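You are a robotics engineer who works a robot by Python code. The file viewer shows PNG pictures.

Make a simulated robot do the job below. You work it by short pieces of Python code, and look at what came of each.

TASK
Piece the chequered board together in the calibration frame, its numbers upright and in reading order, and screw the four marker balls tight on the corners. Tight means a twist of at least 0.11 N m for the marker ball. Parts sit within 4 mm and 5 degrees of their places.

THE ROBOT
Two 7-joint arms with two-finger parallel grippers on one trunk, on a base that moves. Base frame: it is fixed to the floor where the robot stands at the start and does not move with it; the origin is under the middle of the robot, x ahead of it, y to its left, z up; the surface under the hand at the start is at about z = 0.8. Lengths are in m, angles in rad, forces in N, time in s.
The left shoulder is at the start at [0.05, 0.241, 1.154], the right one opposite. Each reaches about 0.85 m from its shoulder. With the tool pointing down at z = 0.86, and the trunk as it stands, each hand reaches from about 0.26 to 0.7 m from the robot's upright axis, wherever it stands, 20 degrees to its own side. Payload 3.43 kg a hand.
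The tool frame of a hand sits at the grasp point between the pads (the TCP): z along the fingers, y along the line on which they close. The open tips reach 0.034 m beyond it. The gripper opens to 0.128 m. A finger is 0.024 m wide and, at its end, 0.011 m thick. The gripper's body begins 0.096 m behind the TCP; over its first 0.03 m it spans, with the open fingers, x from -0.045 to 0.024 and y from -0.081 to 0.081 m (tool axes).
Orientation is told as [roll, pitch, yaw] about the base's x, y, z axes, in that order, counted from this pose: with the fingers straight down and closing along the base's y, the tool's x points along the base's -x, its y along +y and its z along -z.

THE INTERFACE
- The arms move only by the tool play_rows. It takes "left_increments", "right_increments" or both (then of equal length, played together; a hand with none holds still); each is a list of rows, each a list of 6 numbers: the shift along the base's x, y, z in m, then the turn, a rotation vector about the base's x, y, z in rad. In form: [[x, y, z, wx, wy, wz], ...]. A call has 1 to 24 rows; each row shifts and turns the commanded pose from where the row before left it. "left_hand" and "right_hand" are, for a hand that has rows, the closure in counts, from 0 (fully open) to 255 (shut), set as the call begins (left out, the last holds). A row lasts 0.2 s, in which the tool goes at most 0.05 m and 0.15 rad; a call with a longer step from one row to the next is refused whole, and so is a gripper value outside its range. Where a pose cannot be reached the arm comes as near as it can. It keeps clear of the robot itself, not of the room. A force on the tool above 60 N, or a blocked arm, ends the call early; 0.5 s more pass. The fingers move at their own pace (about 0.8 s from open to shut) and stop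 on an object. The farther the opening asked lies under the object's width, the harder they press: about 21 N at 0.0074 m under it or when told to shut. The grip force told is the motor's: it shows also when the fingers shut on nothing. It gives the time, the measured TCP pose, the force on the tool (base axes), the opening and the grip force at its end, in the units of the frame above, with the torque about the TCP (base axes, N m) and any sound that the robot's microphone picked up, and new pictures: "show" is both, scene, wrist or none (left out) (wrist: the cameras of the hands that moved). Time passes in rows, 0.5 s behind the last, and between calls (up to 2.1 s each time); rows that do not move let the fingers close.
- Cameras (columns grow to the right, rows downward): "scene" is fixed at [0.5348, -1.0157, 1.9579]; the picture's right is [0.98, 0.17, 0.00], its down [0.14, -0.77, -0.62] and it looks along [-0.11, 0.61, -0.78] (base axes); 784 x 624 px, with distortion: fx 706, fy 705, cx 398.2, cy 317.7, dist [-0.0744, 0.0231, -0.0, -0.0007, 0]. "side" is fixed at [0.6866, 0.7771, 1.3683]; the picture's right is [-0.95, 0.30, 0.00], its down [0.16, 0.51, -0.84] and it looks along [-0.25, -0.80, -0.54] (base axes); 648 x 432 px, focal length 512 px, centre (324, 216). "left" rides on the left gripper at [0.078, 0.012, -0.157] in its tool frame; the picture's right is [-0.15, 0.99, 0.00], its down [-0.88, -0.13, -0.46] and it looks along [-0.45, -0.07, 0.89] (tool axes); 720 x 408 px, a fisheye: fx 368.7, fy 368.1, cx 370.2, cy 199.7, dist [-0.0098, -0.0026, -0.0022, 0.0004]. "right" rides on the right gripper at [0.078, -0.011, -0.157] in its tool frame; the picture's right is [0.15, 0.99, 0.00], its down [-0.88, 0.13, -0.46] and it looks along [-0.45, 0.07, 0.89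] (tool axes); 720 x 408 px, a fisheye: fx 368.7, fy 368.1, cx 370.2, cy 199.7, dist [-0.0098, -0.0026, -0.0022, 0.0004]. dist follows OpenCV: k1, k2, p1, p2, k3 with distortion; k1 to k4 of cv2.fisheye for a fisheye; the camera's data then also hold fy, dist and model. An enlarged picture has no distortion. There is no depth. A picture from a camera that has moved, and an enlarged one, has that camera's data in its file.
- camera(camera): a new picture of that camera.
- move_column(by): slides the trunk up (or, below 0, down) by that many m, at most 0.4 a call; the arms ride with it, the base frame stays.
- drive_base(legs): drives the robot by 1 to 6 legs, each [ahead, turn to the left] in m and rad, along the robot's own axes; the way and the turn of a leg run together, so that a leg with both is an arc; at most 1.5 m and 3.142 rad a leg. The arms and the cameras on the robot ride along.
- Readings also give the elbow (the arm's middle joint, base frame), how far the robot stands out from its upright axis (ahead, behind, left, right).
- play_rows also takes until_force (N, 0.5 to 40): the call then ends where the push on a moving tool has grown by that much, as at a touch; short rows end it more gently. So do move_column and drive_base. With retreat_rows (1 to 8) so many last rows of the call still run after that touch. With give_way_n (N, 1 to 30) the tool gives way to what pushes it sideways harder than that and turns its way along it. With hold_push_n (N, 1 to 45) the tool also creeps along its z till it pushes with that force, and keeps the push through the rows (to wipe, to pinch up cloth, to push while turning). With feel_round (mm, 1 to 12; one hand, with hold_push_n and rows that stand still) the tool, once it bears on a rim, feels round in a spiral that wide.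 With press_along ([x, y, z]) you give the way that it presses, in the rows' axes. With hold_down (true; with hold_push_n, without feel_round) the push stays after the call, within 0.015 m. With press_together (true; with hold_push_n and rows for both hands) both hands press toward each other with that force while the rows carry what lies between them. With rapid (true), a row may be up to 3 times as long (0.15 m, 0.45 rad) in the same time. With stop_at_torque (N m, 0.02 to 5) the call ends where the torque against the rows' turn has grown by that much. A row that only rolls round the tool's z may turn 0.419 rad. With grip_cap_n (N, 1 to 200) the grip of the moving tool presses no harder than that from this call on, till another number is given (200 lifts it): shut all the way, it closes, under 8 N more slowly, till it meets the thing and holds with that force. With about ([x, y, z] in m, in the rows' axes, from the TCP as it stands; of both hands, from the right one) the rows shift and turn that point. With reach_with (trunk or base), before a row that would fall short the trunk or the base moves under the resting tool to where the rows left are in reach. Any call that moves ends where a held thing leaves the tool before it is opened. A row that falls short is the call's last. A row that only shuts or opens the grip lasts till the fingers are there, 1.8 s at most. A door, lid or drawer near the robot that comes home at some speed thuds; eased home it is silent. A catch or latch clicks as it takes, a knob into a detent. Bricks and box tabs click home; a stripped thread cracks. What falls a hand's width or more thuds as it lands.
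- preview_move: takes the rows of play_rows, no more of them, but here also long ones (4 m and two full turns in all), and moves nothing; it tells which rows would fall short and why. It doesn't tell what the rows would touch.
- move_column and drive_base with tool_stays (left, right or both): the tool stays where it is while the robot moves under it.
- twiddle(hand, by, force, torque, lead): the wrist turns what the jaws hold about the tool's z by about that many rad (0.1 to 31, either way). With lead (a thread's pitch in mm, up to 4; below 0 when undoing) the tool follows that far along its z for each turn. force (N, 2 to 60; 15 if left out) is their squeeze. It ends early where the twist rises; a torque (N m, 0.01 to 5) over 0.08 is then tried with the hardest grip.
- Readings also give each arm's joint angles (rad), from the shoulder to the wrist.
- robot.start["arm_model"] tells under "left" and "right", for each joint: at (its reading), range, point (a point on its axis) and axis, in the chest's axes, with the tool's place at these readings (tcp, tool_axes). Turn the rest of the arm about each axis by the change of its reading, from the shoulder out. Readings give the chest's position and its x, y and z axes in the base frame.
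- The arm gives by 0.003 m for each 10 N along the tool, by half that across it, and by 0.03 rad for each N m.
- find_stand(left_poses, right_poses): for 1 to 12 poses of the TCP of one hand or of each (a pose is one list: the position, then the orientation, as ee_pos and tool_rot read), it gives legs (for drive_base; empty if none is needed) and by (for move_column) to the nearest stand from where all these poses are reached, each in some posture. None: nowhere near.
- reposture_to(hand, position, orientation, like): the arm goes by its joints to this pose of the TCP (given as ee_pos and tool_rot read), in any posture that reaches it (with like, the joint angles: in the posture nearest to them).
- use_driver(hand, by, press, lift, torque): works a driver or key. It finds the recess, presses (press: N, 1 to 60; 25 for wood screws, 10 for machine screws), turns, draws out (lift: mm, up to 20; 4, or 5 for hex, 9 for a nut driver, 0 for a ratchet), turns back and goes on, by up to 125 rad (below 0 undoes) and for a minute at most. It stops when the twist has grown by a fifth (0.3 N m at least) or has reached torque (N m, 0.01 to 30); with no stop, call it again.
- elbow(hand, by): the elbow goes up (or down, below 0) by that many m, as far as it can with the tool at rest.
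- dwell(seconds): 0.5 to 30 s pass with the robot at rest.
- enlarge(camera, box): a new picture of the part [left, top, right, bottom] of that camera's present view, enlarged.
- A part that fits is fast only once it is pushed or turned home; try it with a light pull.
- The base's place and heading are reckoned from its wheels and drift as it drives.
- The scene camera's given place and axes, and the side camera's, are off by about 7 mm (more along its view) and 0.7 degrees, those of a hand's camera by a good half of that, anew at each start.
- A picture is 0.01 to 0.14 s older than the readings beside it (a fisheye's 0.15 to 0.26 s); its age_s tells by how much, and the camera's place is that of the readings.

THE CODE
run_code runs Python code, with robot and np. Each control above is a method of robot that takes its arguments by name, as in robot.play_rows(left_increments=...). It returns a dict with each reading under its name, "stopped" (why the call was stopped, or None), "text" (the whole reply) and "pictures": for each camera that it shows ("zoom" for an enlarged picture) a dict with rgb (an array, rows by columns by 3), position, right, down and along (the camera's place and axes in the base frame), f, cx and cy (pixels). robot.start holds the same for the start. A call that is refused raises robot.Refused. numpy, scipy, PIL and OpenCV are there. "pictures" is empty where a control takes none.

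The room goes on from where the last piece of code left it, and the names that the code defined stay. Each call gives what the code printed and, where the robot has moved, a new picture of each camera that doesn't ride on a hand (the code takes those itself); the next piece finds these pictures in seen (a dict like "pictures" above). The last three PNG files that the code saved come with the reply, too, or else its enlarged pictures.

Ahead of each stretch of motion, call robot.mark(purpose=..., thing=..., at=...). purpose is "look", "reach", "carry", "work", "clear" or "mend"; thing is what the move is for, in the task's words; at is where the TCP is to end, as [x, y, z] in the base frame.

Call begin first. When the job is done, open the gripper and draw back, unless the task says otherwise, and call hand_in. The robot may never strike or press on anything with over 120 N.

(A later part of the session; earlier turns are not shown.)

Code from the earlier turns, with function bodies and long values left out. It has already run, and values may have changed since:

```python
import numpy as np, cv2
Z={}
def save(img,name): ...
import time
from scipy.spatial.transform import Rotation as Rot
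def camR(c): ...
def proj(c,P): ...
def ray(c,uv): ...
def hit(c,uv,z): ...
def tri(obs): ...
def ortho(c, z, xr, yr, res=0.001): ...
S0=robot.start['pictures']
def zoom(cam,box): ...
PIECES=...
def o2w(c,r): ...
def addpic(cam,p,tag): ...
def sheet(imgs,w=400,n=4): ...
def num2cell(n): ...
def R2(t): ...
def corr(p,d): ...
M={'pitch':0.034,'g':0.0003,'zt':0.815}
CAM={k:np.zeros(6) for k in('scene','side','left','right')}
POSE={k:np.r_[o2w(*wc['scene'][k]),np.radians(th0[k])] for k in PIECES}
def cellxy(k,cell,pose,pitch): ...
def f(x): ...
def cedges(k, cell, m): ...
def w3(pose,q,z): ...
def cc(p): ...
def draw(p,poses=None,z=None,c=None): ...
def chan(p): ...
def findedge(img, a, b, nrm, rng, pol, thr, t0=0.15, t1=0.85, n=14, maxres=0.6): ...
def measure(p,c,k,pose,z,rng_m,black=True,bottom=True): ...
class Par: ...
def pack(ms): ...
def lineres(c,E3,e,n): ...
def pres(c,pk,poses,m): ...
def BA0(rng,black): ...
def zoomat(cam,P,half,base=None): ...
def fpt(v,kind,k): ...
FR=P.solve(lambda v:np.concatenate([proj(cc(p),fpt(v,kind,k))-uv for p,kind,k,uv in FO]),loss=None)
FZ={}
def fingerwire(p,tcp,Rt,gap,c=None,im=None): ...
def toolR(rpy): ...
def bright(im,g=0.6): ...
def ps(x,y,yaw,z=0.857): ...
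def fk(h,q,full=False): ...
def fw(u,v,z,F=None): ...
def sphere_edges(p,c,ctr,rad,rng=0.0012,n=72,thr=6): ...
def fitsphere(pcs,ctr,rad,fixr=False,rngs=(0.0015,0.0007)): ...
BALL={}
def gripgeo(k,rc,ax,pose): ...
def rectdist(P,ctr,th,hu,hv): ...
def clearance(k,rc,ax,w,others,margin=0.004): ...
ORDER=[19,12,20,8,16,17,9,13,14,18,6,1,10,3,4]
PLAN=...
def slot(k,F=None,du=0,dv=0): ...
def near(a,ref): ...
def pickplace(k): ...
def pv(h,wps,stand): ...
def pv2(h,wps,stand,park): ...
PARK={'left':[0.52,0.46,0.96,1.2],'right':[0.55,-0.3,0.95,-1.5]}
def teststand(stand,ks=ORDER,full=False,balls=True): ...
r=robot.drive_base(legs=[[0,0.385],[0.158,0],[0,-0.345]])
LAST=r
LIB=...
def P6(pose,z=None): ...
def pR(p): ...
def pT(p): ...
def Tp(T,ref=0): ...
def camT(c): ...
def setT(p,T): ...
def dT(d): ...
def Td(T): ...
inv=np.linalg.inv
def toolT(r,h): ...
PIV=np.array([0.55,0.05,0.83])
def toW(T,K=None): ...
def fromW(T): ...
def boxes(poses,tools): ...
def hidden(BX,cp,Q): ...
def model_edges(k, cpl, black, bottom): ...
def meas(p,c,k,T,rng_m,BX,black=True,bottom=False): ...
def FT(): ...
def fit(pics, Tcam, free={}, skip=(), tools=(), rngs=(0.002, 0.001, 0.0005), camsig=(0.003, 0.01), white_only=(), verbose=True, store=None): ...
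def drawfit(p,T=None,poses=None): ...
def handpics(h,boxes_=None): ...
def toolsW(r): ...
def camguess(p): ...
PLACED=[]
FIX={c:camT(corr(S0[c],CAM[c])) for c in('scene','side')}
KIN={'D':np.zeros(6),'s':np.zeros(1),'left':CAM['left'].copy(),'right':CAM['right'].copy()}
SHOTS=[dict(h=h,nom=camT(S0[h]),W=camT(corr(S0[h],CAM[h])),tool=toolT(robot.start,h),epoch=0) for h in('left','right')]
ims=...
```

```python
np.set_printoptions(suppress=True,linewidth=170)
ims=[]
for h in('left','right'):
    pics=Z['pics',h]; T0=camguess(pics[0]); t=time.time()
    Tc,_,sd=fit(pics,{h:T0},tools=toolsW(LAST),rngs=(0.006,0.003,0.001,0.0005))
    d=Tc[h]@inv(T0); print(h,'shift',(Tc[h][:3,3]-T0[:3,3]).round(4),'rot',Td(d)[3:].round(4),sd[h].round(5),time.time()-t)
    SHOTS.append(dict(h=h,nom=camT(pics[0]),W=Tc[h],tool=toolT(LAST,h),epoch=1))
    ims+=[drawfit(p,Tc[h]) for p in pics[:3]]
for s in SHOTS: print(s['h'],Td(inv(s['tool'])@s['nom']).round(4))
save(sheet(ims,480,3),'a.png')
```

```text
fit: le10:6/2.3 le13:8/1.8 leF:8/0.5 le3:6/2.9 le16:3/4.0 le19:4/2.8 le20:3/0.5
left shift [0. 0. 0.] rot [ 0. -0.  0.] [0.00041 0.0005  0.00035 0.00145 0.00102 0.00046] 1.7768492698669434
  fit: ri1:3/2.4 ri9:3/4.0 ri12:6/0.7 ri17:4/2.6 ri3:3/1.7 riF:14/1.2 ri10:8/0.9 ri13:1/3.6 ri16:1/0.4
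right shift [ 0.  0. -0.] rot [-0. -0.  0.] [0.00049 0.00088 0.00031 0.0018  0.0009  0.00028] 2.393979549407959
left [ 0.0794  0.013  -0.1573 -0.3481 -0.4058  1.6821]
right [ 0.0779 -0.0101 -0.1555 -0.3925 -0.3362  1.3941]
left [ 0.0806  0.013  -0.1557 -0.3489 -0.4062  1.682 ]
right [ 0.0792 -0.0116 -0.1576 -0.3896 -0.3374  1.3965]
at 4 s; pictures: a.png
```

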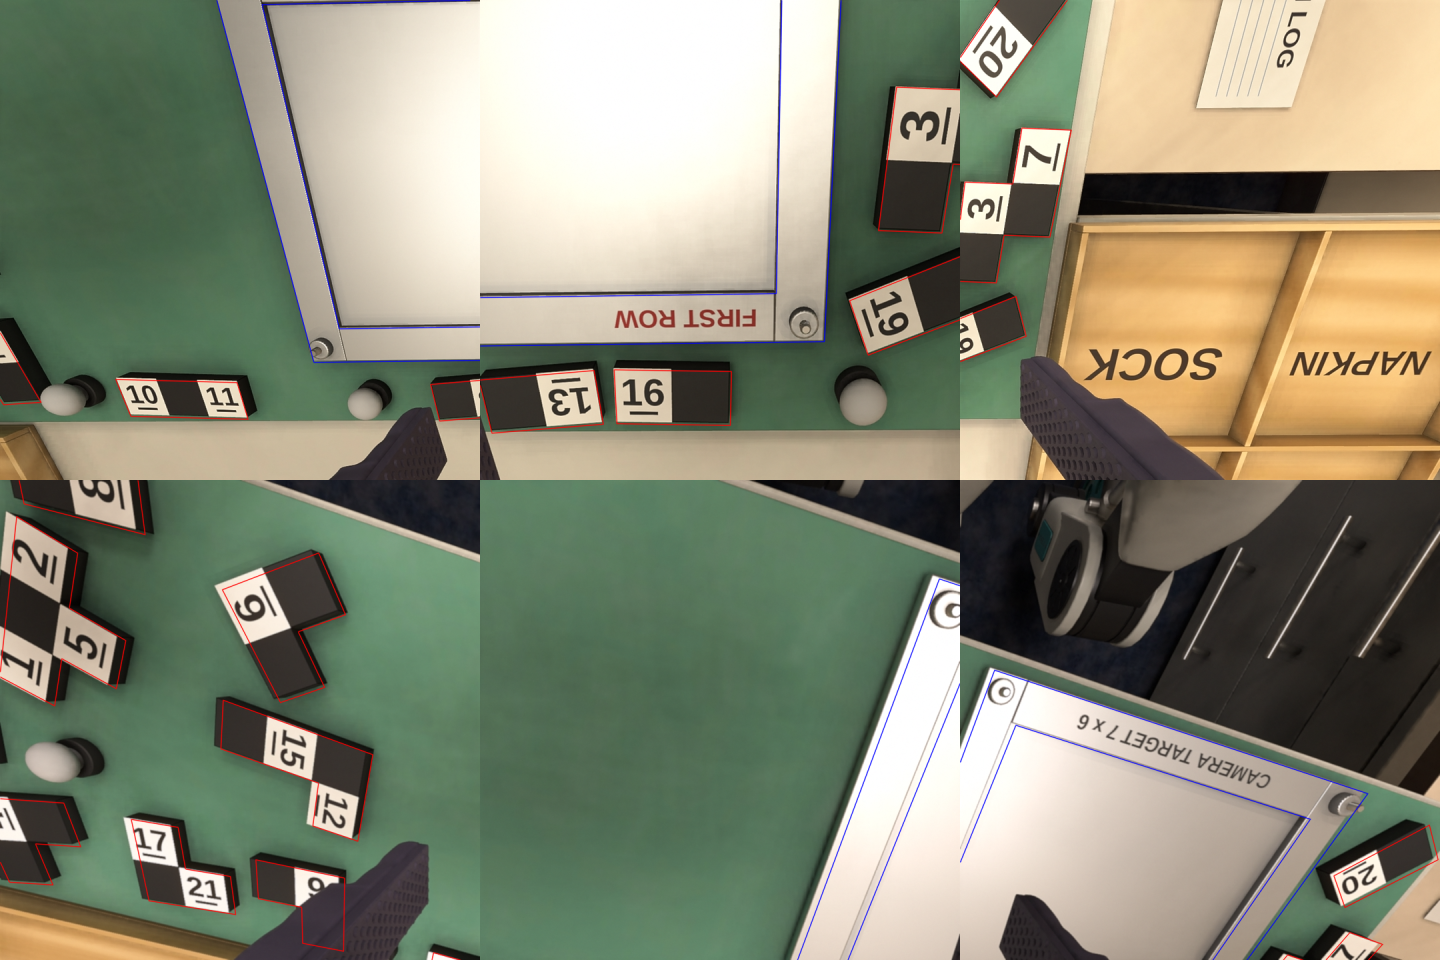

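```python
def gn_solve(s,fun,loss='cauchy',nfev=25,scale=2.0):
    x=np.array(s.x); sig=np.array(s.sig); mu=np.array(s.mu); wp=np.where(np.isfinite(sig),1/sig**2,1e-6)
    un=lambda x:{k:x[v] for k,v in s.n.items()}
    r=fun(un(x)); J=None
    for it in range(min(nfev,4)):
        J=np.empty((len(r),len(x)))
        for j in range(len(x)):
            y=x.copy(); y[j]+=1e-6; J[:,j]=(fun(un(y))-r)/1e-6
        dx=np.zeros(len(x))
        for k in range(25):
            e=r+J@dx; sc=max(scale,2.0*np.median(np.abs(e))) if len(e) else 1
            w=1/(1+(e/sc)**2) if loss else np.ones(len(e))
            H=J.T@(J*w[:,None])+np.diag(wp); dx=-np.linalg.solve(H,J.T@(w*r)+wp*(x-mu))
            if not loss: break
        x=x+dx; r=fun(un(x))
        if np.abs(dx).max()<3e-6: break
    s.v=un(x); s.cov=np.linalg.inv(H); s.sd=un(np.sqrt(np.diag(s.cov))); s.res=r; return s.v
Par.solve=gn_solve
SHOTS=SHOTS[:2]; ims=[]
for h in('left','right'):
    pics=Z['pics',h]; T0=camguess(pics[0]); t=time.time()
    Tc,_,sd=fit(pics,{h:T0},tools=toolsW(LAST),rngs=(0.007,0.003,0.001,0.0005))
    d=Tc[h]@inv(T0); print(h,'shift',(Tc[h][:3,3]-T0[:3,3]).round(4),'rot',Td(d)[3:].round(4),sd[h].round(5),time.time()-t)
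    SHOTS.append(dict(h=h,nom=camT(pics[0]),W=Tc[h],tool=toolT(LAST,h),epoch=1))
    ims+=[drawfit(p,Tc[h]) for p in pics[:3]]
save(sheet(ims,480,3),'a.png')
for i in range(3):
    r=robot.camera(camera='right'); print(r['pictures']['right']['position'],r['pictures']['right']['along'],r.get('right_ee_pos'))
print(r['text'])
```

```text
fit: le9:2/0.7 le10:14/0.6 le13:20/0.4 leF:28/0.2 le3:16/0.3 le16:13/0.4 le19:11/0.4 le20:5/0.2
left shift [0.0003 0.001  0.0008] rot [-0.0013 -0.001   0.0014] [0.00012 0.00025 0.00009 0.00057 0.00024 0.00011] 1.1359546184539795
  fit: ri1:10/0.6 ri4:3/0.2 ri6:6/0.2 ri9:8/0.4 ri8:3/0.5 ri12:10/0.7 ri17:16/0.8 riF:39/0.4 ri3:8/1.1 ri20:6/1.1 ri10:14/0.5 ri13:6/0.8 ri16:2/1.0 ri19:4/0.6
right shift [ 0.0011  0.0028 -0.001 ] rot [0.0024 0.     0.0015] [0.00007 0.00011 0.00003 0.00024 0.00011 0.00006] 1.5568344593048096
[ 0.4085 -0.1176  1.2216] [ 0.448   0.0859 -0.8899] None
[ 0.4085 -0.1176  1.2216] [ 0.448   0.0859 -0.8899] None
[ 0.4085 -0.1176  1.2216] [ 0.448   0.0859 -0.8899] None
taken
at 4 s; pictures: a.png
```

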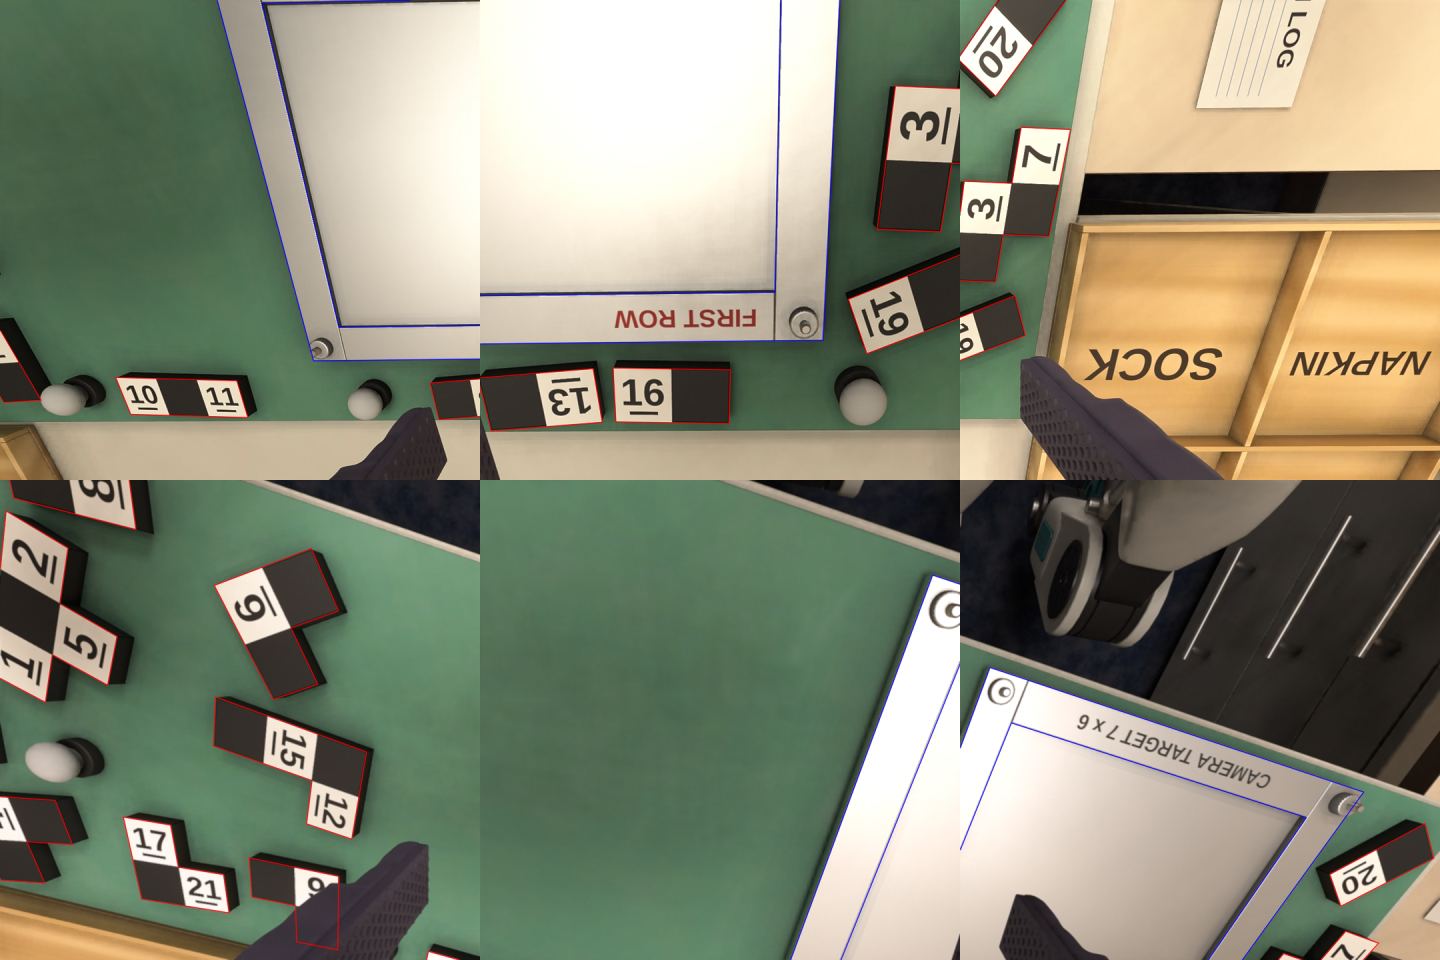

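```python
LIB2=r'''
MOUNT={}
for h,pos in(('left',[0.078,0.012,-0.157]),('right',[0.078,-0.011,-0.157])):
    ds=np.mean([Td(inv(s['tool'])@s['nom']) for s in SHOTS if s['h']==h],0); ds[:3]=pos; MOUNT[h]=dT(ds)
def calib(verbose=True):
    P=Par(); P.add('D',KIN['D'],[.02]*3+[.003,.003,.02],0); P.add('D0',KIN.get('D0',np.zeros(6)),[.005]*3+[.003,.003,.005],0); P.add('s',KIN['s'],0.005,0)
    for h in('left','right'):
        P.add(h,KIN[h],[0.003]*3+[0.006]*3,0); P.add(h+'m',KIN.get(h+'m',np.zeros(6)),[0.0005]*3+[0.001]*3,0); P.add(h+'o',KIN.get(h+'o',np.zeros(6)),[0.001]*3+[0.002]*3,0)
    P.add('fg',KIN.get('fg',[0.0115,0.0003,0.034]),[0.001,0.0006,0.0003],[0.0115,0.0003,0.034])
    sg=np.r_[[0.0009]*3,[0.0012]*3]
    def fun(v):
        out=[]
        for s in SHOTS:
            h=s['h']; K={'D':v['D'] if s['epoch'] else v['D0'],'s':v['s']}; O=dT(v[h+'o'])
            Tt=s['W']@inv(MOUNT[h]@dT(v[h]))
            for Tr in(s['tool'],s['nom']@inv(MOUNT[h]@dT(v[h+'m']))):
                Tw=toW(Tr,K); e=np.r_[Tw[:3,3]-Tt[:3,3],Rot.from_matrix(Tw[:3,:3]@Tt[:3,:3].T).as_rotvec()]+v[h+'o']*[1,1,1,1,1,1]
                out.append(e/sg)
        out.append((v['D']-v['D0'])[2:5]/[0.0005,0.0003,0.0003])
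        for h,p,Tc,gap,sx,sy,uv,w in TIPS:
            Y=MOUNT[h]@dT(v[h]); q=np.array([sx*v['fg'][0],sy*(gap/2+v['fg'][1]),v['fg'][2],1])
            if Tc is None: out.append((proj(setT(p,Y),q[:3])-uv)/w)
            else: out.append((proj(cc(p),(Tc@inv(Y)@q)[:3])-uv)/w)
        return np.concatenate(out)
    v=P.solve(fun,scale=3); KIN.update({k:x.copy() for k,x in v.items()})
    if verbose:
        for k in('D','s','left','right','lefto','righto','fg'): print(' ',k,v[k].round(4),P.sd[k].round(4))
        print('  rms',P.res.std().round(2),'tips',P.res[-2*len(TIPS):].round(1))
def Yh(h): return MOUNT[h]@dT(KIN[h])
def readW(r,h):
    T=toW(toolT(r,h)); o=KIN.get(h+'o',np.zeros(6)); T[:3,3]+=o[:3]; T[:3,:3]=Rot.from_rotvec(o[3:]).as_matrix()@T[:3,:3]; return T
def yawof(T): return np.arctan2(-T[0,1],T[1,1])
def tiltof(T): return np.cross([0,0,-1],T[:3,2])[:2]
def cnt(gap): return int(round(np.clip(255*(1-gap/0.128),0,255)))
def state(h): return np.r_[CUR[h][:3,3],YAW[h],tiltof(CUR[h])]
def stT(s): T=np.eye(4); T[:3,:3]=Rot.from_rotvec([s[4],s[5],0]).as_matrix()@toolR([0,0,s[3]]); T[:3,3]=s[:3]; return T
def setcur(h,T): CUR[h]=T.copy(); y=yawof(T); YAW[h]=y+2*np.pi*np.round((YAW[h]-y)/2/np.pi)
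def path(h,wps,v=0.04,w=0.145,n=None,ease=True,sm=2):
    # way through wps [x,y,z,yaw(,tx,ty)] with rounded corners; list of states, one a row
    W=np.array([state(h)]+[np.r_[q,np.zeros(6-len(q))] for q in wps])
    for i in range(sm if len(W)>2 else 0):
        N=[W[0]]
        for j in range(1,len(W)-1): N+=[W[j]*0.75+W[j-1]*0.25,W[j]*0.75+W[j+1]*0.25]
        W=np.array(N+[W[-1]])
    d=np.diff(W,axis=0); L=np.r_[0,np.cumsum(np.maximum(np.linalg.norm(d[:,:3],axis=1)/v,np.linalg.norm(d[:,3:],axis=1)/w)+1e-9)]
    m=max(n or 0,min(int(np.ceil(L[-1]+(1.2 if ease else 0))),max(24,int(np.ceil(L[-1])))),1)
    sp=np.ones(m)
    if ease and m>=3:
        for a in(0.35,0.5,0.7,0.85,1):
            sp=np.minimum(1,a+(1-a)/1.5*np.minimum(np.arange(m),np.arange(m)[::-1]))
            if L[-1]/sp.sum()<=1.02: break
    s=np.cumsum(sp)/sp.sum()*L[-1]
    return [np.array([np.interp(t,L,W[:,j]) for j in range(6)]) for t in s]
def torows(h,sts):
    Rd=dT(KIN['D'])[:3,:3].T; T=CUR[h]; rows=[]
    for s in sts:
        N=stT(s); rows.append([float(x) for x in np.r_[Rd@(N[:3,3]-T[:3,3])/(1+KIN['s'][0]),Rd@Rot.from_matrix(N[:3,:3]@T[:3,:3].T).as_rotvec()]]); T=N
    return rows
def brief(r,hs=('left','right')):
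    for h in hs:
        T=readW(r,h); print(f" {h[0].upper()} t={r['time_s']} read",T[:3,3].round(4),'dev mm',((T[:3,3]-CUR[h][:3,3])*1000).round(1),'drot',Rot.from_matrix(T[:3,:3]@CUR[h][:3,:3].T).as_rotvec().round(3),'F',r[h+'_ft_force'],'Tq',r[h+'_wrist_torque'],'gap',r[h+'_finger_gap'],r[h+'_finger_force'],'q',np.round(r[h+'_joint angles'],2))
    ex=[l for l in r['text'].split('\n') if not l.startswith(('time_s','left_','right_','trunk','robot x','stands','chest'))]
    if r['stopped'] or ex: print('  ',r['stopped'],ex)
def play(left=None,right=None,lg=None,rg=None,check=True,**kw):
    global LAST
    S={h:list(s) for h,s in(('left',left),('right',right)) if s is not None}; n=max(len(s) for s in S.values())
    for h in S: S[h]+=[S[h][-1]]*(n-len(S[h]))
    a={h+'_increments':torows(h,s) for h,s in S.items()}
    if check:
        pv=robot.preview_move(**a)['text']
        if not pv.startswith('every'): raise RuntimeError(pv)
    for h,g in(('left',lg),('right',rg)):
        if g is not None: a[h+'_hand']=cnt(g)
    r=getattr(robot,'play_rows')(**a,**kw); LAST=r
    for h,s in S.items():
        CUR[h]=stT(s[-1]); YAW[h]=s[-1][3]
        if r['stopped']: setcur(h,readW(r,h))
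    brief(r,list(S)); return r
def toolsW(r=None): return [(CUR[h],LAST[h+'_finger_gap']) for h in('left','right')]
def mark(purpose,thing,s): robot.mark(purpose=purpose,thing=thing,at=[round(float(x),4) for x in fromW(stT(np.r_[s[:3],0,0,0]))[:3,3]])
'''
exec(LIB2)
TIPS=[]
for h,nm,sy,pts in(('left','L+',1,[(328,233),(326,531)]),('left','L-',-1,[(410,219),(494,495)]),('right','R+',1,[(352,208),(266,477)]),('right','R-',-1,[(446,215),(446,510)])):
    for sx,uv in zip((1,-1),pts): TIPS.append((h,FZ[h,nm],None,robot.start[h+'_finger_gap'],sx,sy,np.array(uv,float)+0.5,3.0 if h=='left' else 5.0))
calib()
YAW={'left':0.,'right':0.}; CUR={}
for s in SHOTS[2:]:
    h=s['h']; setcur(h,s['W']@inv(Yh(h))); print(h,state(h).round(4),readW(LAST,h)[:3,3].round(4))
def gw(k): return PLAN[k][3]*M['pitch']-2*M['g']
ZT=M['zt']+0.034
a,_=pickplace(19); b,_=pickplace(12)
hl=[a[0],a[1],ZT+0.025,a[2]]; hr=[b[0],b[1],ZT+0.03,b[2]]
pl=path('left',[[a[0],a[1],0.96,a[2]*0.85],hl]); pr=path('right',[[b[0],b[1],0.96,b[2]*0.85],hr])
print(len(pl),len(pr))
mark('reach','board piece 19 (left hand), piece 12/15 (right hand)',hl)
r=play(pl,pr,lg=gw(19)+0.008,rg=gw(12)+0.012)
```

```text
D [ 0.0008  0.0028  0.0019 -0.0003 -0.0002 -0.0009] [0.0011 0.0009 0.0016 0.0017 0.0018 0.002 ]
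  s [0.0023] [0.0034]
  left [-0.0015 -0.0015  0.0026 -0.001  -0.0047 -0.0027] [0.0006 0.0005 0.0014 0.0025 0.0025 0.0015]
  right [-0.0006 -0.0027  0.001   0.0044 -0.0016 -0.0049] [0.0006 0.0006 0.0014 0.0025 0.0026 0.002 ]
  lefto [ 0.0003  0.0002  0.0004 -0.0007 -0.0004  0.0007] [0.0008 0.0009 0.0008 0.0018 0.0019 0.0017]
  righto [-0.0002 -0.0001 -0.0003  0.0001  0.0004 -0.0008] [0.0008 0.0009 0.0008 0.0019 0.0019 0.0018]
  fg [0.0118 0.0009 0.0339] [0.0001 0.0004 0.0003]
  rms 0.53 tips [-0.2  0.   0.   0.3 -0.2  0.1  0.3 -0.7  0.2 -0.7 -0.1 -0.4  0.1  0.6 -0.3  0.5]
left [ 0.6213  0.2015  1.0995  0.0442 -0.0006 -0.0026] [0.6223 0.2015 1.0999]
right [ 0.4868 -0.1001  1.0663  0.0401  0.0009  0.0007] [ 0.4874 -0.0999  1.0661]
14 14
 L t=7.1 read [0.6628 0.2967 0.8863] dev mm [-0.8 -1.6 -0. ] drot [0.002 0.002 0.004] F [-0.9, -0.6, 0.3] Tq [0.01, -0.01, -0.02] gap 0.0421 0.0 q [ 1.68  0.66 -1.85  1.5  -1.47  1.37 -0.5 ]
 R t=7.1 read [ 0.5222 -0.2878  0.8923] dev mm [-2.2  1.2  1. ] drot [-0.001  0.    -0.002] F [0.4, -0.1, -0.6] Tq [0.0, 0.04, -0.01] gap 0.0803 0.0 q [ 1.38  1.41 -1.47  2.12 -1.64  1.52 -0.65]
   None ["left joints allow a turn about the tool's z of: [2.443, -3.491]", "right joints allow a turn about the tool's z of: [3.665, -2.269]"]
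at 7 s; pictures: scene, side
```

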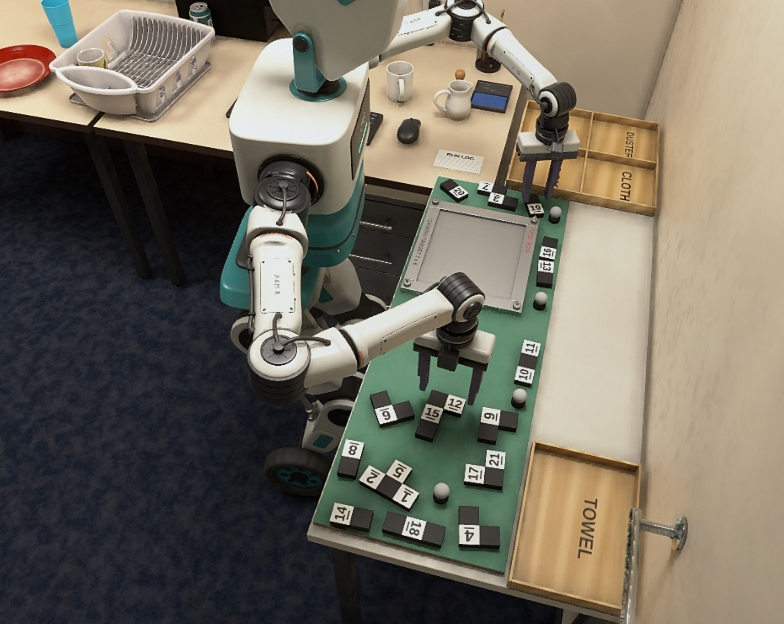

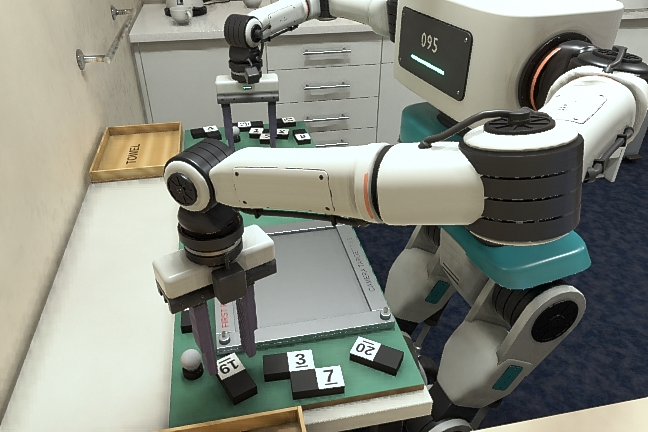

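```python
LIB3=r'''
HB=[(120,0,320,200),(270,0,470,200),(420,0,620,200),(170,130,370,330),(370,130,570,330),(300,90,440,230)]
HELD={}
def locate(h,free={},extra=[],rngs=(0.004,0.002,0.0008,0.0005),verbose=True,keep=True,skip=(),white_only=()):
    pics=handpics(h,HB); pred=CUR[h].copy()
    Tr=readW(LAST,h); Tn=toW(camT(pics[0])@inv(MOUNT[h]@dT(KIN[h+'m'])))
    # start from a blend of the commanded pose and the readings
    g=pred.copy(); g[:3,3]=pred[:3,3]*0.4+Tr[:3,3]*0.3+(Tn[:3,3]+KIN[h+'o'][:3])*0.3
    g[:3,:3]=Rot.from_rotvec(0.6*Rot.from_matrix(Tr[:3,:3]@pred[:3,:3].T).as_rotvec()).as_matrix()@pred[:3,:3]
    CUR[h]=g
    for hh,(k,G) in HELD.items(): POSE[k]=Tp(CUR[hh]@G)
    sk=set(skip)|{k for hh,(k,G) in HELD.items() if k not in free}
    Tc,fp,sd=fit(pics+extra,{h:g@Yh(h)},free=free,skip=sk,tools=toolsW(),rngs=rngs,camsig=(0.002,0.004),verbose=verbose,white_only=white_only)
    setcur(h,Tc[h]@inv(Yh(h)))
    if keep: SHOTS.append(dict(h=h,nom=camT(pics[0]),W=Tc[h],tool=toolT(LAST,h),epoch=1))
    for k,v in fp.items(): POSE[k]=v
    if h in HELD:
        k,G=HELD[h]
        if k in fp: HELD[h]=(k,inv(CUR[h])@pT(fp[k]))
        else: POSE[k]=Tp(CUR[h]@G)
    print(f' {h} at',state(h).round(4),'vs cmd mm',((CUR[h][:3,3]-pred[:3,3])*1000).round(2),'rot',Rot.from_matrix(CUR[h][:3,:3]@pred[:3,:3].T).as_rotvec().round(4),'sd',(sd[h]*1000).round(2))
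    Z['last',h]=(pics,Tc[h],sd); return pics
def showfit(h,idx=(0,1,2,3,5,4),name='a.png',w=480):
    pics,T,_=Z['last',h]; save(sheet([drawfit(pics[i],T) for i in idx],w,3 if len(idx)!=4 else 2),name)
'''
exec(LIB3)
for h in('left','right'): locate(h)
calib()
for h in('left','right'): setcur(h,Z['last',h][1]@inv(Yh(h))); print(state(h).round(4))
showfit('left')
ims=[]; TZ={}
for h in('left','right'):
    for cam,half in(('side',36),('scene',30)):
        p=zoomat(cam,CUR[h][:3,3]-[0,0,0.04],half); TZ[h,cam]=p
        ims.append(cv2.resize(fingerwire(p,CUR[h][:3,3],CUR[h][:3,:3],LAST[h+'_finger_gap'],im=bright(p['rgb'],0.7)),None,fx=1,fy=1))
save(sheet([cv2.copyMakeBorder(i,0,0,0,784-i.shape[1],0) for i in ims],784,2),'b.png')
```

```text
fit: le19:16/0.7 leF:13/1.3 le3:11/1.4 le20:2/0.8
 left at [0.6633 0.2985 0.8861 1.8551 0.0036 0.0024] vs cmd mm [-0.27  0.29 -0.23] rot [ 0.0036  0.0024 -0.0055] sd [0.23 0.36 0.17 1.54 1.   0.34]
  fit: ri6:4/0.1 ri12:29/0.4 ri9:11/0.3 ri10:5/1.0
 right at [ 0.5247 -0.2883  0.8955 -1.7251 -0.0043  0.0044] vs cmd mm [0.25 0.61 4.23] rot [-0.0043  0.0044  0.0129] sd [0.13 0.17 0.05 0.7  0.49 0.21]
  D [ 0.0012  0.0027  0.0024 -0.0009  0.0001  0.0004] [0.0008 0.0008 0.0012 0.0011 0.0011 0.0016]
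  s [0.0021] [0.0019]
  left [-0.0012 -0.0016  0.0029 -0.0014 -0.0057 -0.0021] [0.0002 0.0002 0.0009 0.0007 0.001  0.0014]
  right [-0.0004 -0.0033  0.001   0.0016 -0.0023 -0.0046] [0.0003 0.0003 0.001  0.0008 0.0011 0.0018]
  lefto [ 0.0002  0.0004  0.0003  0.0006 -0.0005 -0.0002] [0.0008 0.0008 0.0008 0.0012 0.0012 0.0016]
  righto [-0.0002 -0.0003 -0.0002  0.0003  0.0027 -0.001 ] [0.0008 0.0008 0.0008 0.0012 0.0012 0.0017]
  fg [0.0118 0.0008 0.0339] [0.0001 0.0003 0.0003]
  rms 2.13 tips [-0.1 -0.2  0.2  0.1 -0.3  0.3  0.4 -0.5 -0.1 -0.7 -0.4 -0.5 -0.   0.8 -0.4  0.6]
[0.6634 0.2984 0.8863 1.856  0.0031 0.003 ]
[ 0.5246 -0.2884  0.8956 -1.7246 -0.0016  0.0039]
at 7 s; pictures: a.png, b.png
```

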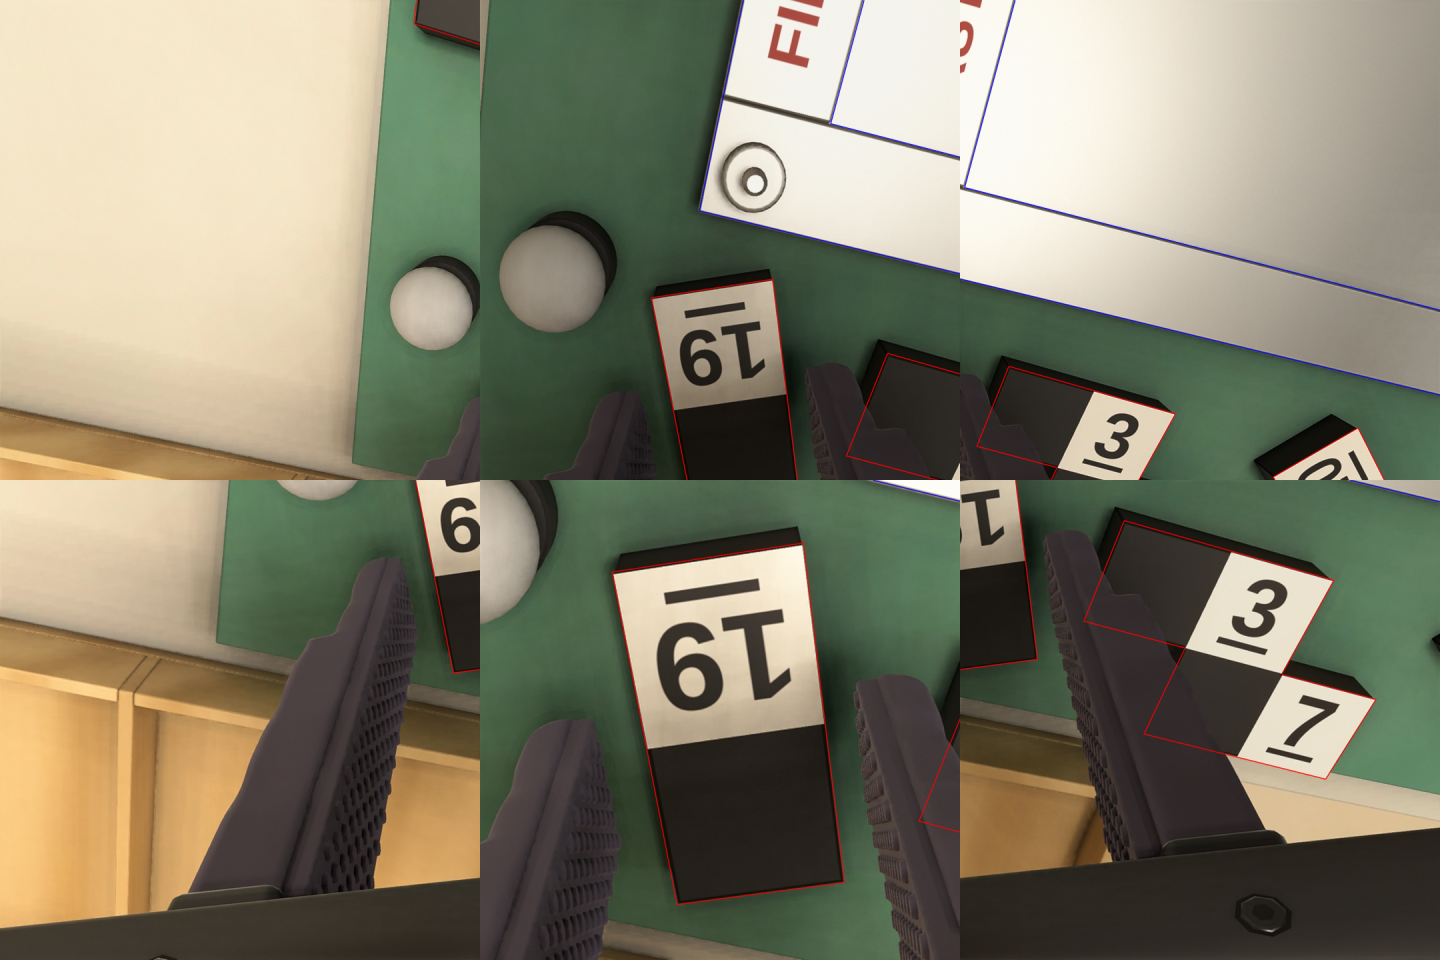

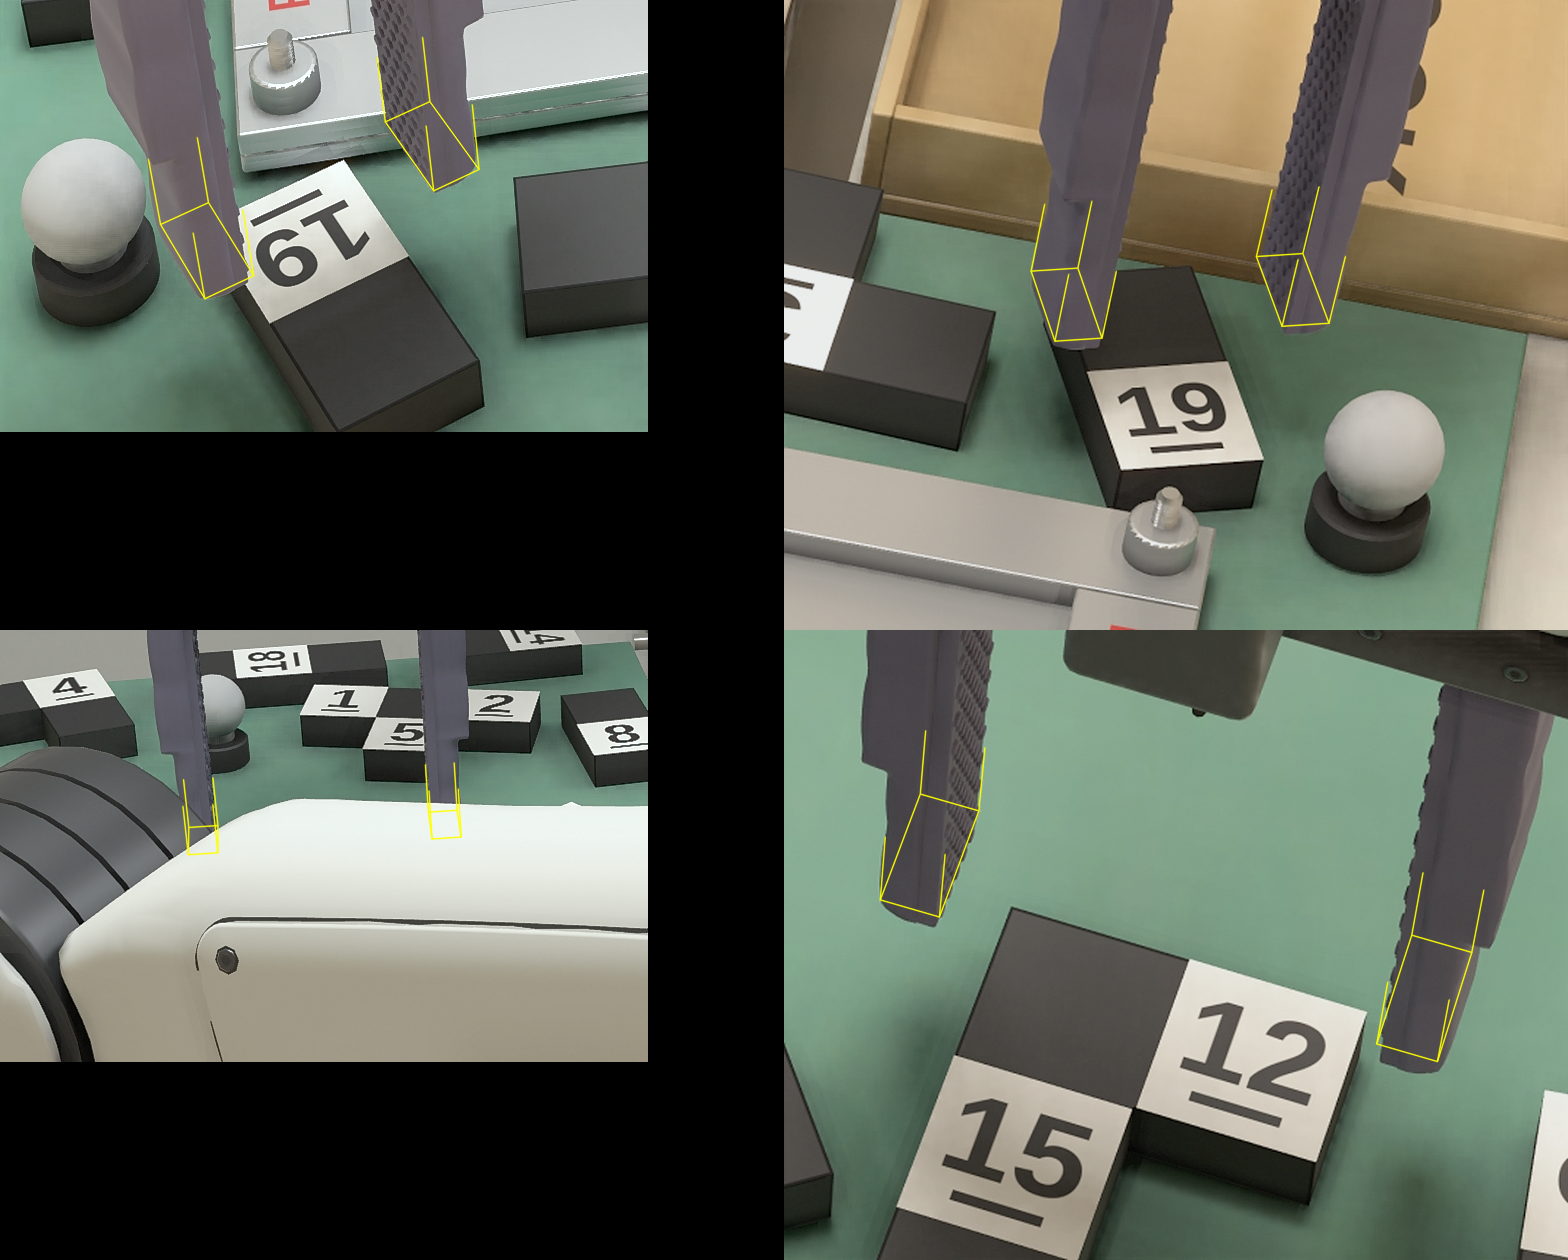

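```python
showfit('right',w=600)
for p in Z['last','right'][0]: print(p['f'],p['cx'],p['cy'],p['position'],p['along'],p['age_s'])
print(LAST['text'])
```

```text
896.8 842.9 696.4 [ 0.5256 -0.2111  1.0486] [-0.0105 -0.457  -0.8894] 0.236
1152.8 360.4 718.8 [ 0.5256 -0.2111  1.0486] [-0.0105 -0.457  -0.8894] 0.236
897.8 -122.1 696.6 [ 0.5256 -0.2111  1.0486] [-0.0105 -0.457  -0.8894] 0.236
1128.5 720.4 246.0 [ 0.5256 -0.2111  1.0486] [-0.0105 -0.457  -0.8894] 0.236
1130.1 0.4 246.0 [ 0.5256 -0.2111  1.0486] [-0.0105 -0.457  -0.8894] 0.236
1814.9 360.7 566.7 [ 0.5256 -0.2111  1.0486] [-0.0105 -0.457  -0.8894] 0.236
time_s: 7.1
left_ee_pos: [0.6612, 0.2932, 0.8839]
left_tool_rot: [0.002, -0.004, 1.865]
left_ft_force: [-0.9, -0.6, 0.3]
left_wrist_torque: [0.01, -0.01, -0.02]
left_finger_gap: 0.0421
left_finger_force: 0.0
left_joint angles: [1.677, 0.656, -1.848, 1.499, -1.468, 1.37, -0.501]
left_elbow: [0.436, 0.4858, 1.18]
right_ee_pos: [0.522, -0.2897, 0.8906]
right_tool_rot: [0.0, -0.001, -1.738]
right_ft_force: [0.4, -0.1, -0.6]
right_wrist_torque: [0.0, 0.04, -0.01]
right_finger_gap: 0.0803
right_finger_force: 0.0
right_joint angles: [1.384, 1.407, -1.471, 2.119, -1.642, 1.515, -0.651]
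right_elbow: [0.2893, -0.479, 1.1453]
left joints allow a turn about the tool's z of: [2.443, -3.491]
right joints allow a turn about the tool's z of: [3.665, -2.269]
trunk travel left (down, up): [-0.325, 0.076]
robot x, y, heading: [0.1514, 0.0566, 0.038]
stands out: [0.59, 0.28, 0.485, 0.607]
chest position: [0.1496, 0.0584, 1.1557]
chest axes: [[0.9991, 0.0417, -0.0001], [-0.0417, 0.9991, 0.0], [0.0001, 0.0, 1.0]]
at 7 s; pictures: a.png
```

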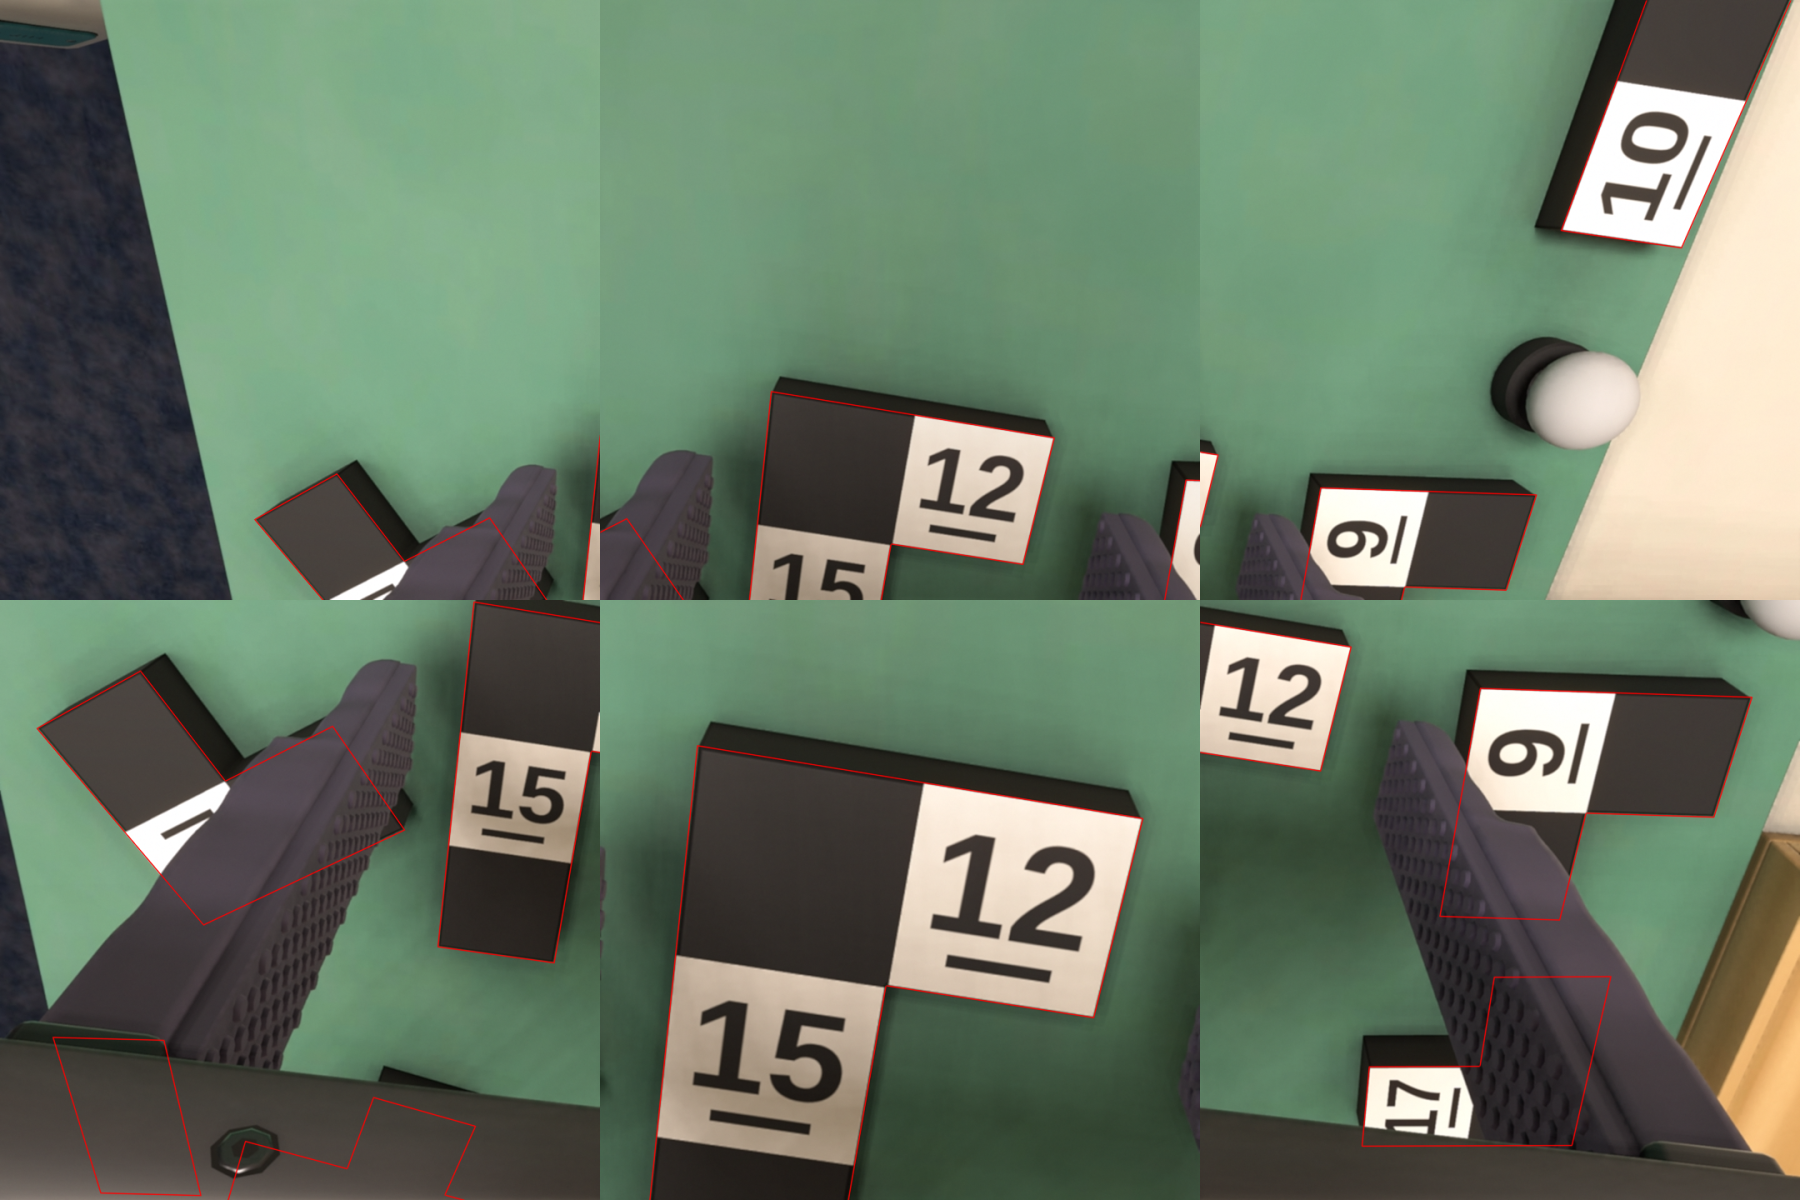

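```python
old=Z['last','right'][1].copy()
r=robot.camera(camera='right'); print({k:v for k,v in r['pictures']['right'].items() if k!='rgb'}, r.keys())
pics=handpics('right',HB); print(pics[0]['age_s'],pics[0]['position'])
Tc,_,sd=fit(pics,{'right':old},tools=toolsW(),rngs=(0.004,0.002,0.0008,0.0005)); print(Td(Tc['right']).round(4)-Td(old).round(4))
old=Z['last','left'][1].copy(); pics=handpics('left',HB); print(pics[0]['age_s'],pics[0]['position'])
Tc,_,sd=fit(pics,{'left':old},tools=toolsW(),rngs=(0.004,0.002,0.0008,0.0005)); print(Td(Tc['left']).round(4)-Td(old).round(4))
ims=[]
for h in('right','left'):
    p=zoomat('scene',CUR[h][:3,3]-[0,0,0.04],30); ims+=[cv2.absdiff(p['rgb'],TZ[h,'scene']['rgb'])*3]
save(sheet(ims,600,2),'a.png')
```

```text
{'position': array([ 0.5256, -0.2111,  1.0486]), 'right': array([ 0.9998, -0.0205, -0.0013]), 'down': array([-0.0175, -0.8892,  0.4571]), 'along': array([-0.0105, -0.457 , -0.8894]), 'f': 368.7, 'cx': 370.2, 'cy': 199.7, 'fy': 368.1, 'dist': array([-0.0098, -0.0026, -0.0022,  0.0004]), 'model': 'fisheye', 'age_s': 0.236} dict_keys(['stopped', 'text', 'taken', 'pictures'])
0.236 [ 0.5256 -0.2111  1.0486]
  fit: ri6:4/0.3 ri12:29/0.4 ri9:11/0.3 ri10:5/1.1 ri17:1/1.3
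[ 0.     -0.0002  0.0001  0.001   0.0002 -0.0002]
0.162 [0.6738 0.2161 1.0408]
  fit: le19:16/0.8 leF:13/1.3 le3:11/1.4 le20:2/0.8
[ 0.     -0.0001  0.     -0.0001 -0.0001 -0.0008]
at 7 s; pictures: a.png
```

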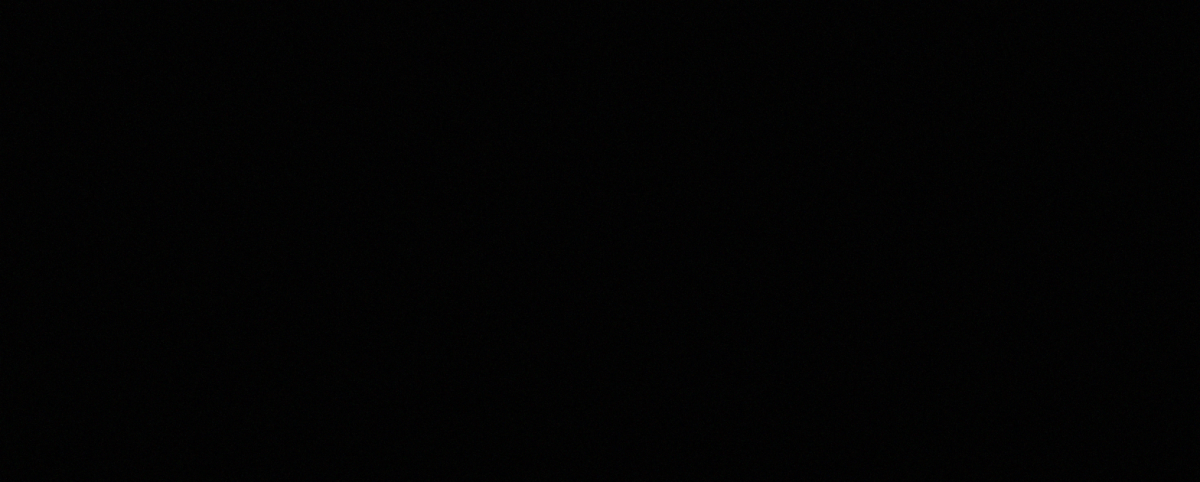

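```python
SHOTS=SHOTS[:4]; calib(False)
LAST=robot.dwell(seconds=0.5)
CUR['left']=stT(pl[-1]); CUR['right']=stT(pr[-1]); brief(LAST)
for h in('left','right'): locate(h)
calib()
for h in('left','right'): setcur(h,Z['last',h][1]@inv(Yh(h))); print(state(h).round(4))
ims=[]
for h,cam,half in(('left','side',24),('left','scene',20),('right','scene',22)):
    p=zoomat(cam,CUR[h][:3,3]-[0,0,0.034],half); TZ[h,cam]=p
    ims.append(cv2.resize(fingerwire(p,CUR[h][:3,3],CUR[h][:3,:3],LAST[h+'_finger_gap'],im=bright(p['rgb'],0.7)),None,fx=1,fy=1))
save(sheet([cv2.copyMakeBorder(i,0,0,0,784-i.shape[1],0) for i in ims],784,2),'b.png')
```

```text
L t=7.6 read [0.6626 0.2965 0.8868] dev mm [-1.  -1.8  0.5] drot [-0.001  0.002 -0.001] F [-0.2, -0.6, 0.3] Tq [-0.01, 0.0, 0.02] gap 0.0421 0.0 q [ 1.68  0.66 -1.85  1.5  -1.47  1.37 -0.5 ]
 R t=7.6 read [ 0.5219 -0.2877  0.8922] dev mm [-2.5  1.3  0.9] drot [-0.     0.001 -0.001] F [-0.2, 0.4, 0.2] Tq [0.01, -0.01, -0.02] gap 0.0803 0.0 q [ 1.38  1.41 -1.47  2.12 -1.64  1.52 -0.65]
  fit: le19:16/0.7 leF:14/1.2 le3:11/1.6 le20:2/1.0
 left at [0.6636 0.2976 0.8852 1.8613 0.0018 0.0023] vs cmd mm [ 0.01 -0.62 -1.09] rot [0.0018 0.0023 0.0008] sd [0.23 0.37 0.17 1.55 1.02 0.34]
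  fit: ri6:3/0.2 ri12:29/0.4 ri9:11/0.2 ri10:5/1.0
 right at [ 0.5247 -0.2884  0.8918 -1.7385 -0.0028  0.0007] vs cmd mm [0.3  0.52 0.53] rot [-0.0028  0.0007 -0.0004] sd [0.13 0.17 0.05 0.7  0.49 0.22]
  D [ 0.002   0.0025  0.0001 -0.0007 -0.0002  0.0004] [0.0008 0.0008 0.0012 0.0011 0.0011 0.0016]
  s [0.0055] [0.0019]
  left [-0.0012 -0.0016  0.0017 -0.0018 -0.0057 -0.0026] [0.0002 0.0002 0.001  0.0007 0.001  0.0014]
  right [-0.0007 -0.0029  0.      0.0031 -0.001  -0.0038] [0.0003 0.0003 0.001  0.0007 0.0011 0.0018]
  lefto [ 0.0002 -0.0002  0.0003  0.0009 -0.      0.0005] [0.0008 0.0008 0.0008 0.0011 0.0012 0.0016]
  righto [-0.0001  0.0003 -0.0003 -0.0008  0.0014 -0.0012] [0.0008 0.0008 0.0008 0.0012 0.0012 0.0017]
  fg [0.0119 0.0012 0.034 ] [0.0001 0.0003 0.0003]
  rms 0.65 tips [-0.2  0.   0.1  0.4 -0.2  0.2  0.4 -0.6 -0.1 -0.9 -0.4 -0.5 -0.2  0.8 -0.5  0.8]
[0.6636 0.2981 0.8844 1.8618 0.0009 0.003 ]
[ 0.5247 -0.2889  0.8909 -1.7377 -0.0014  0.0017]
at 8 s; pictures: scene, side, b.png
```

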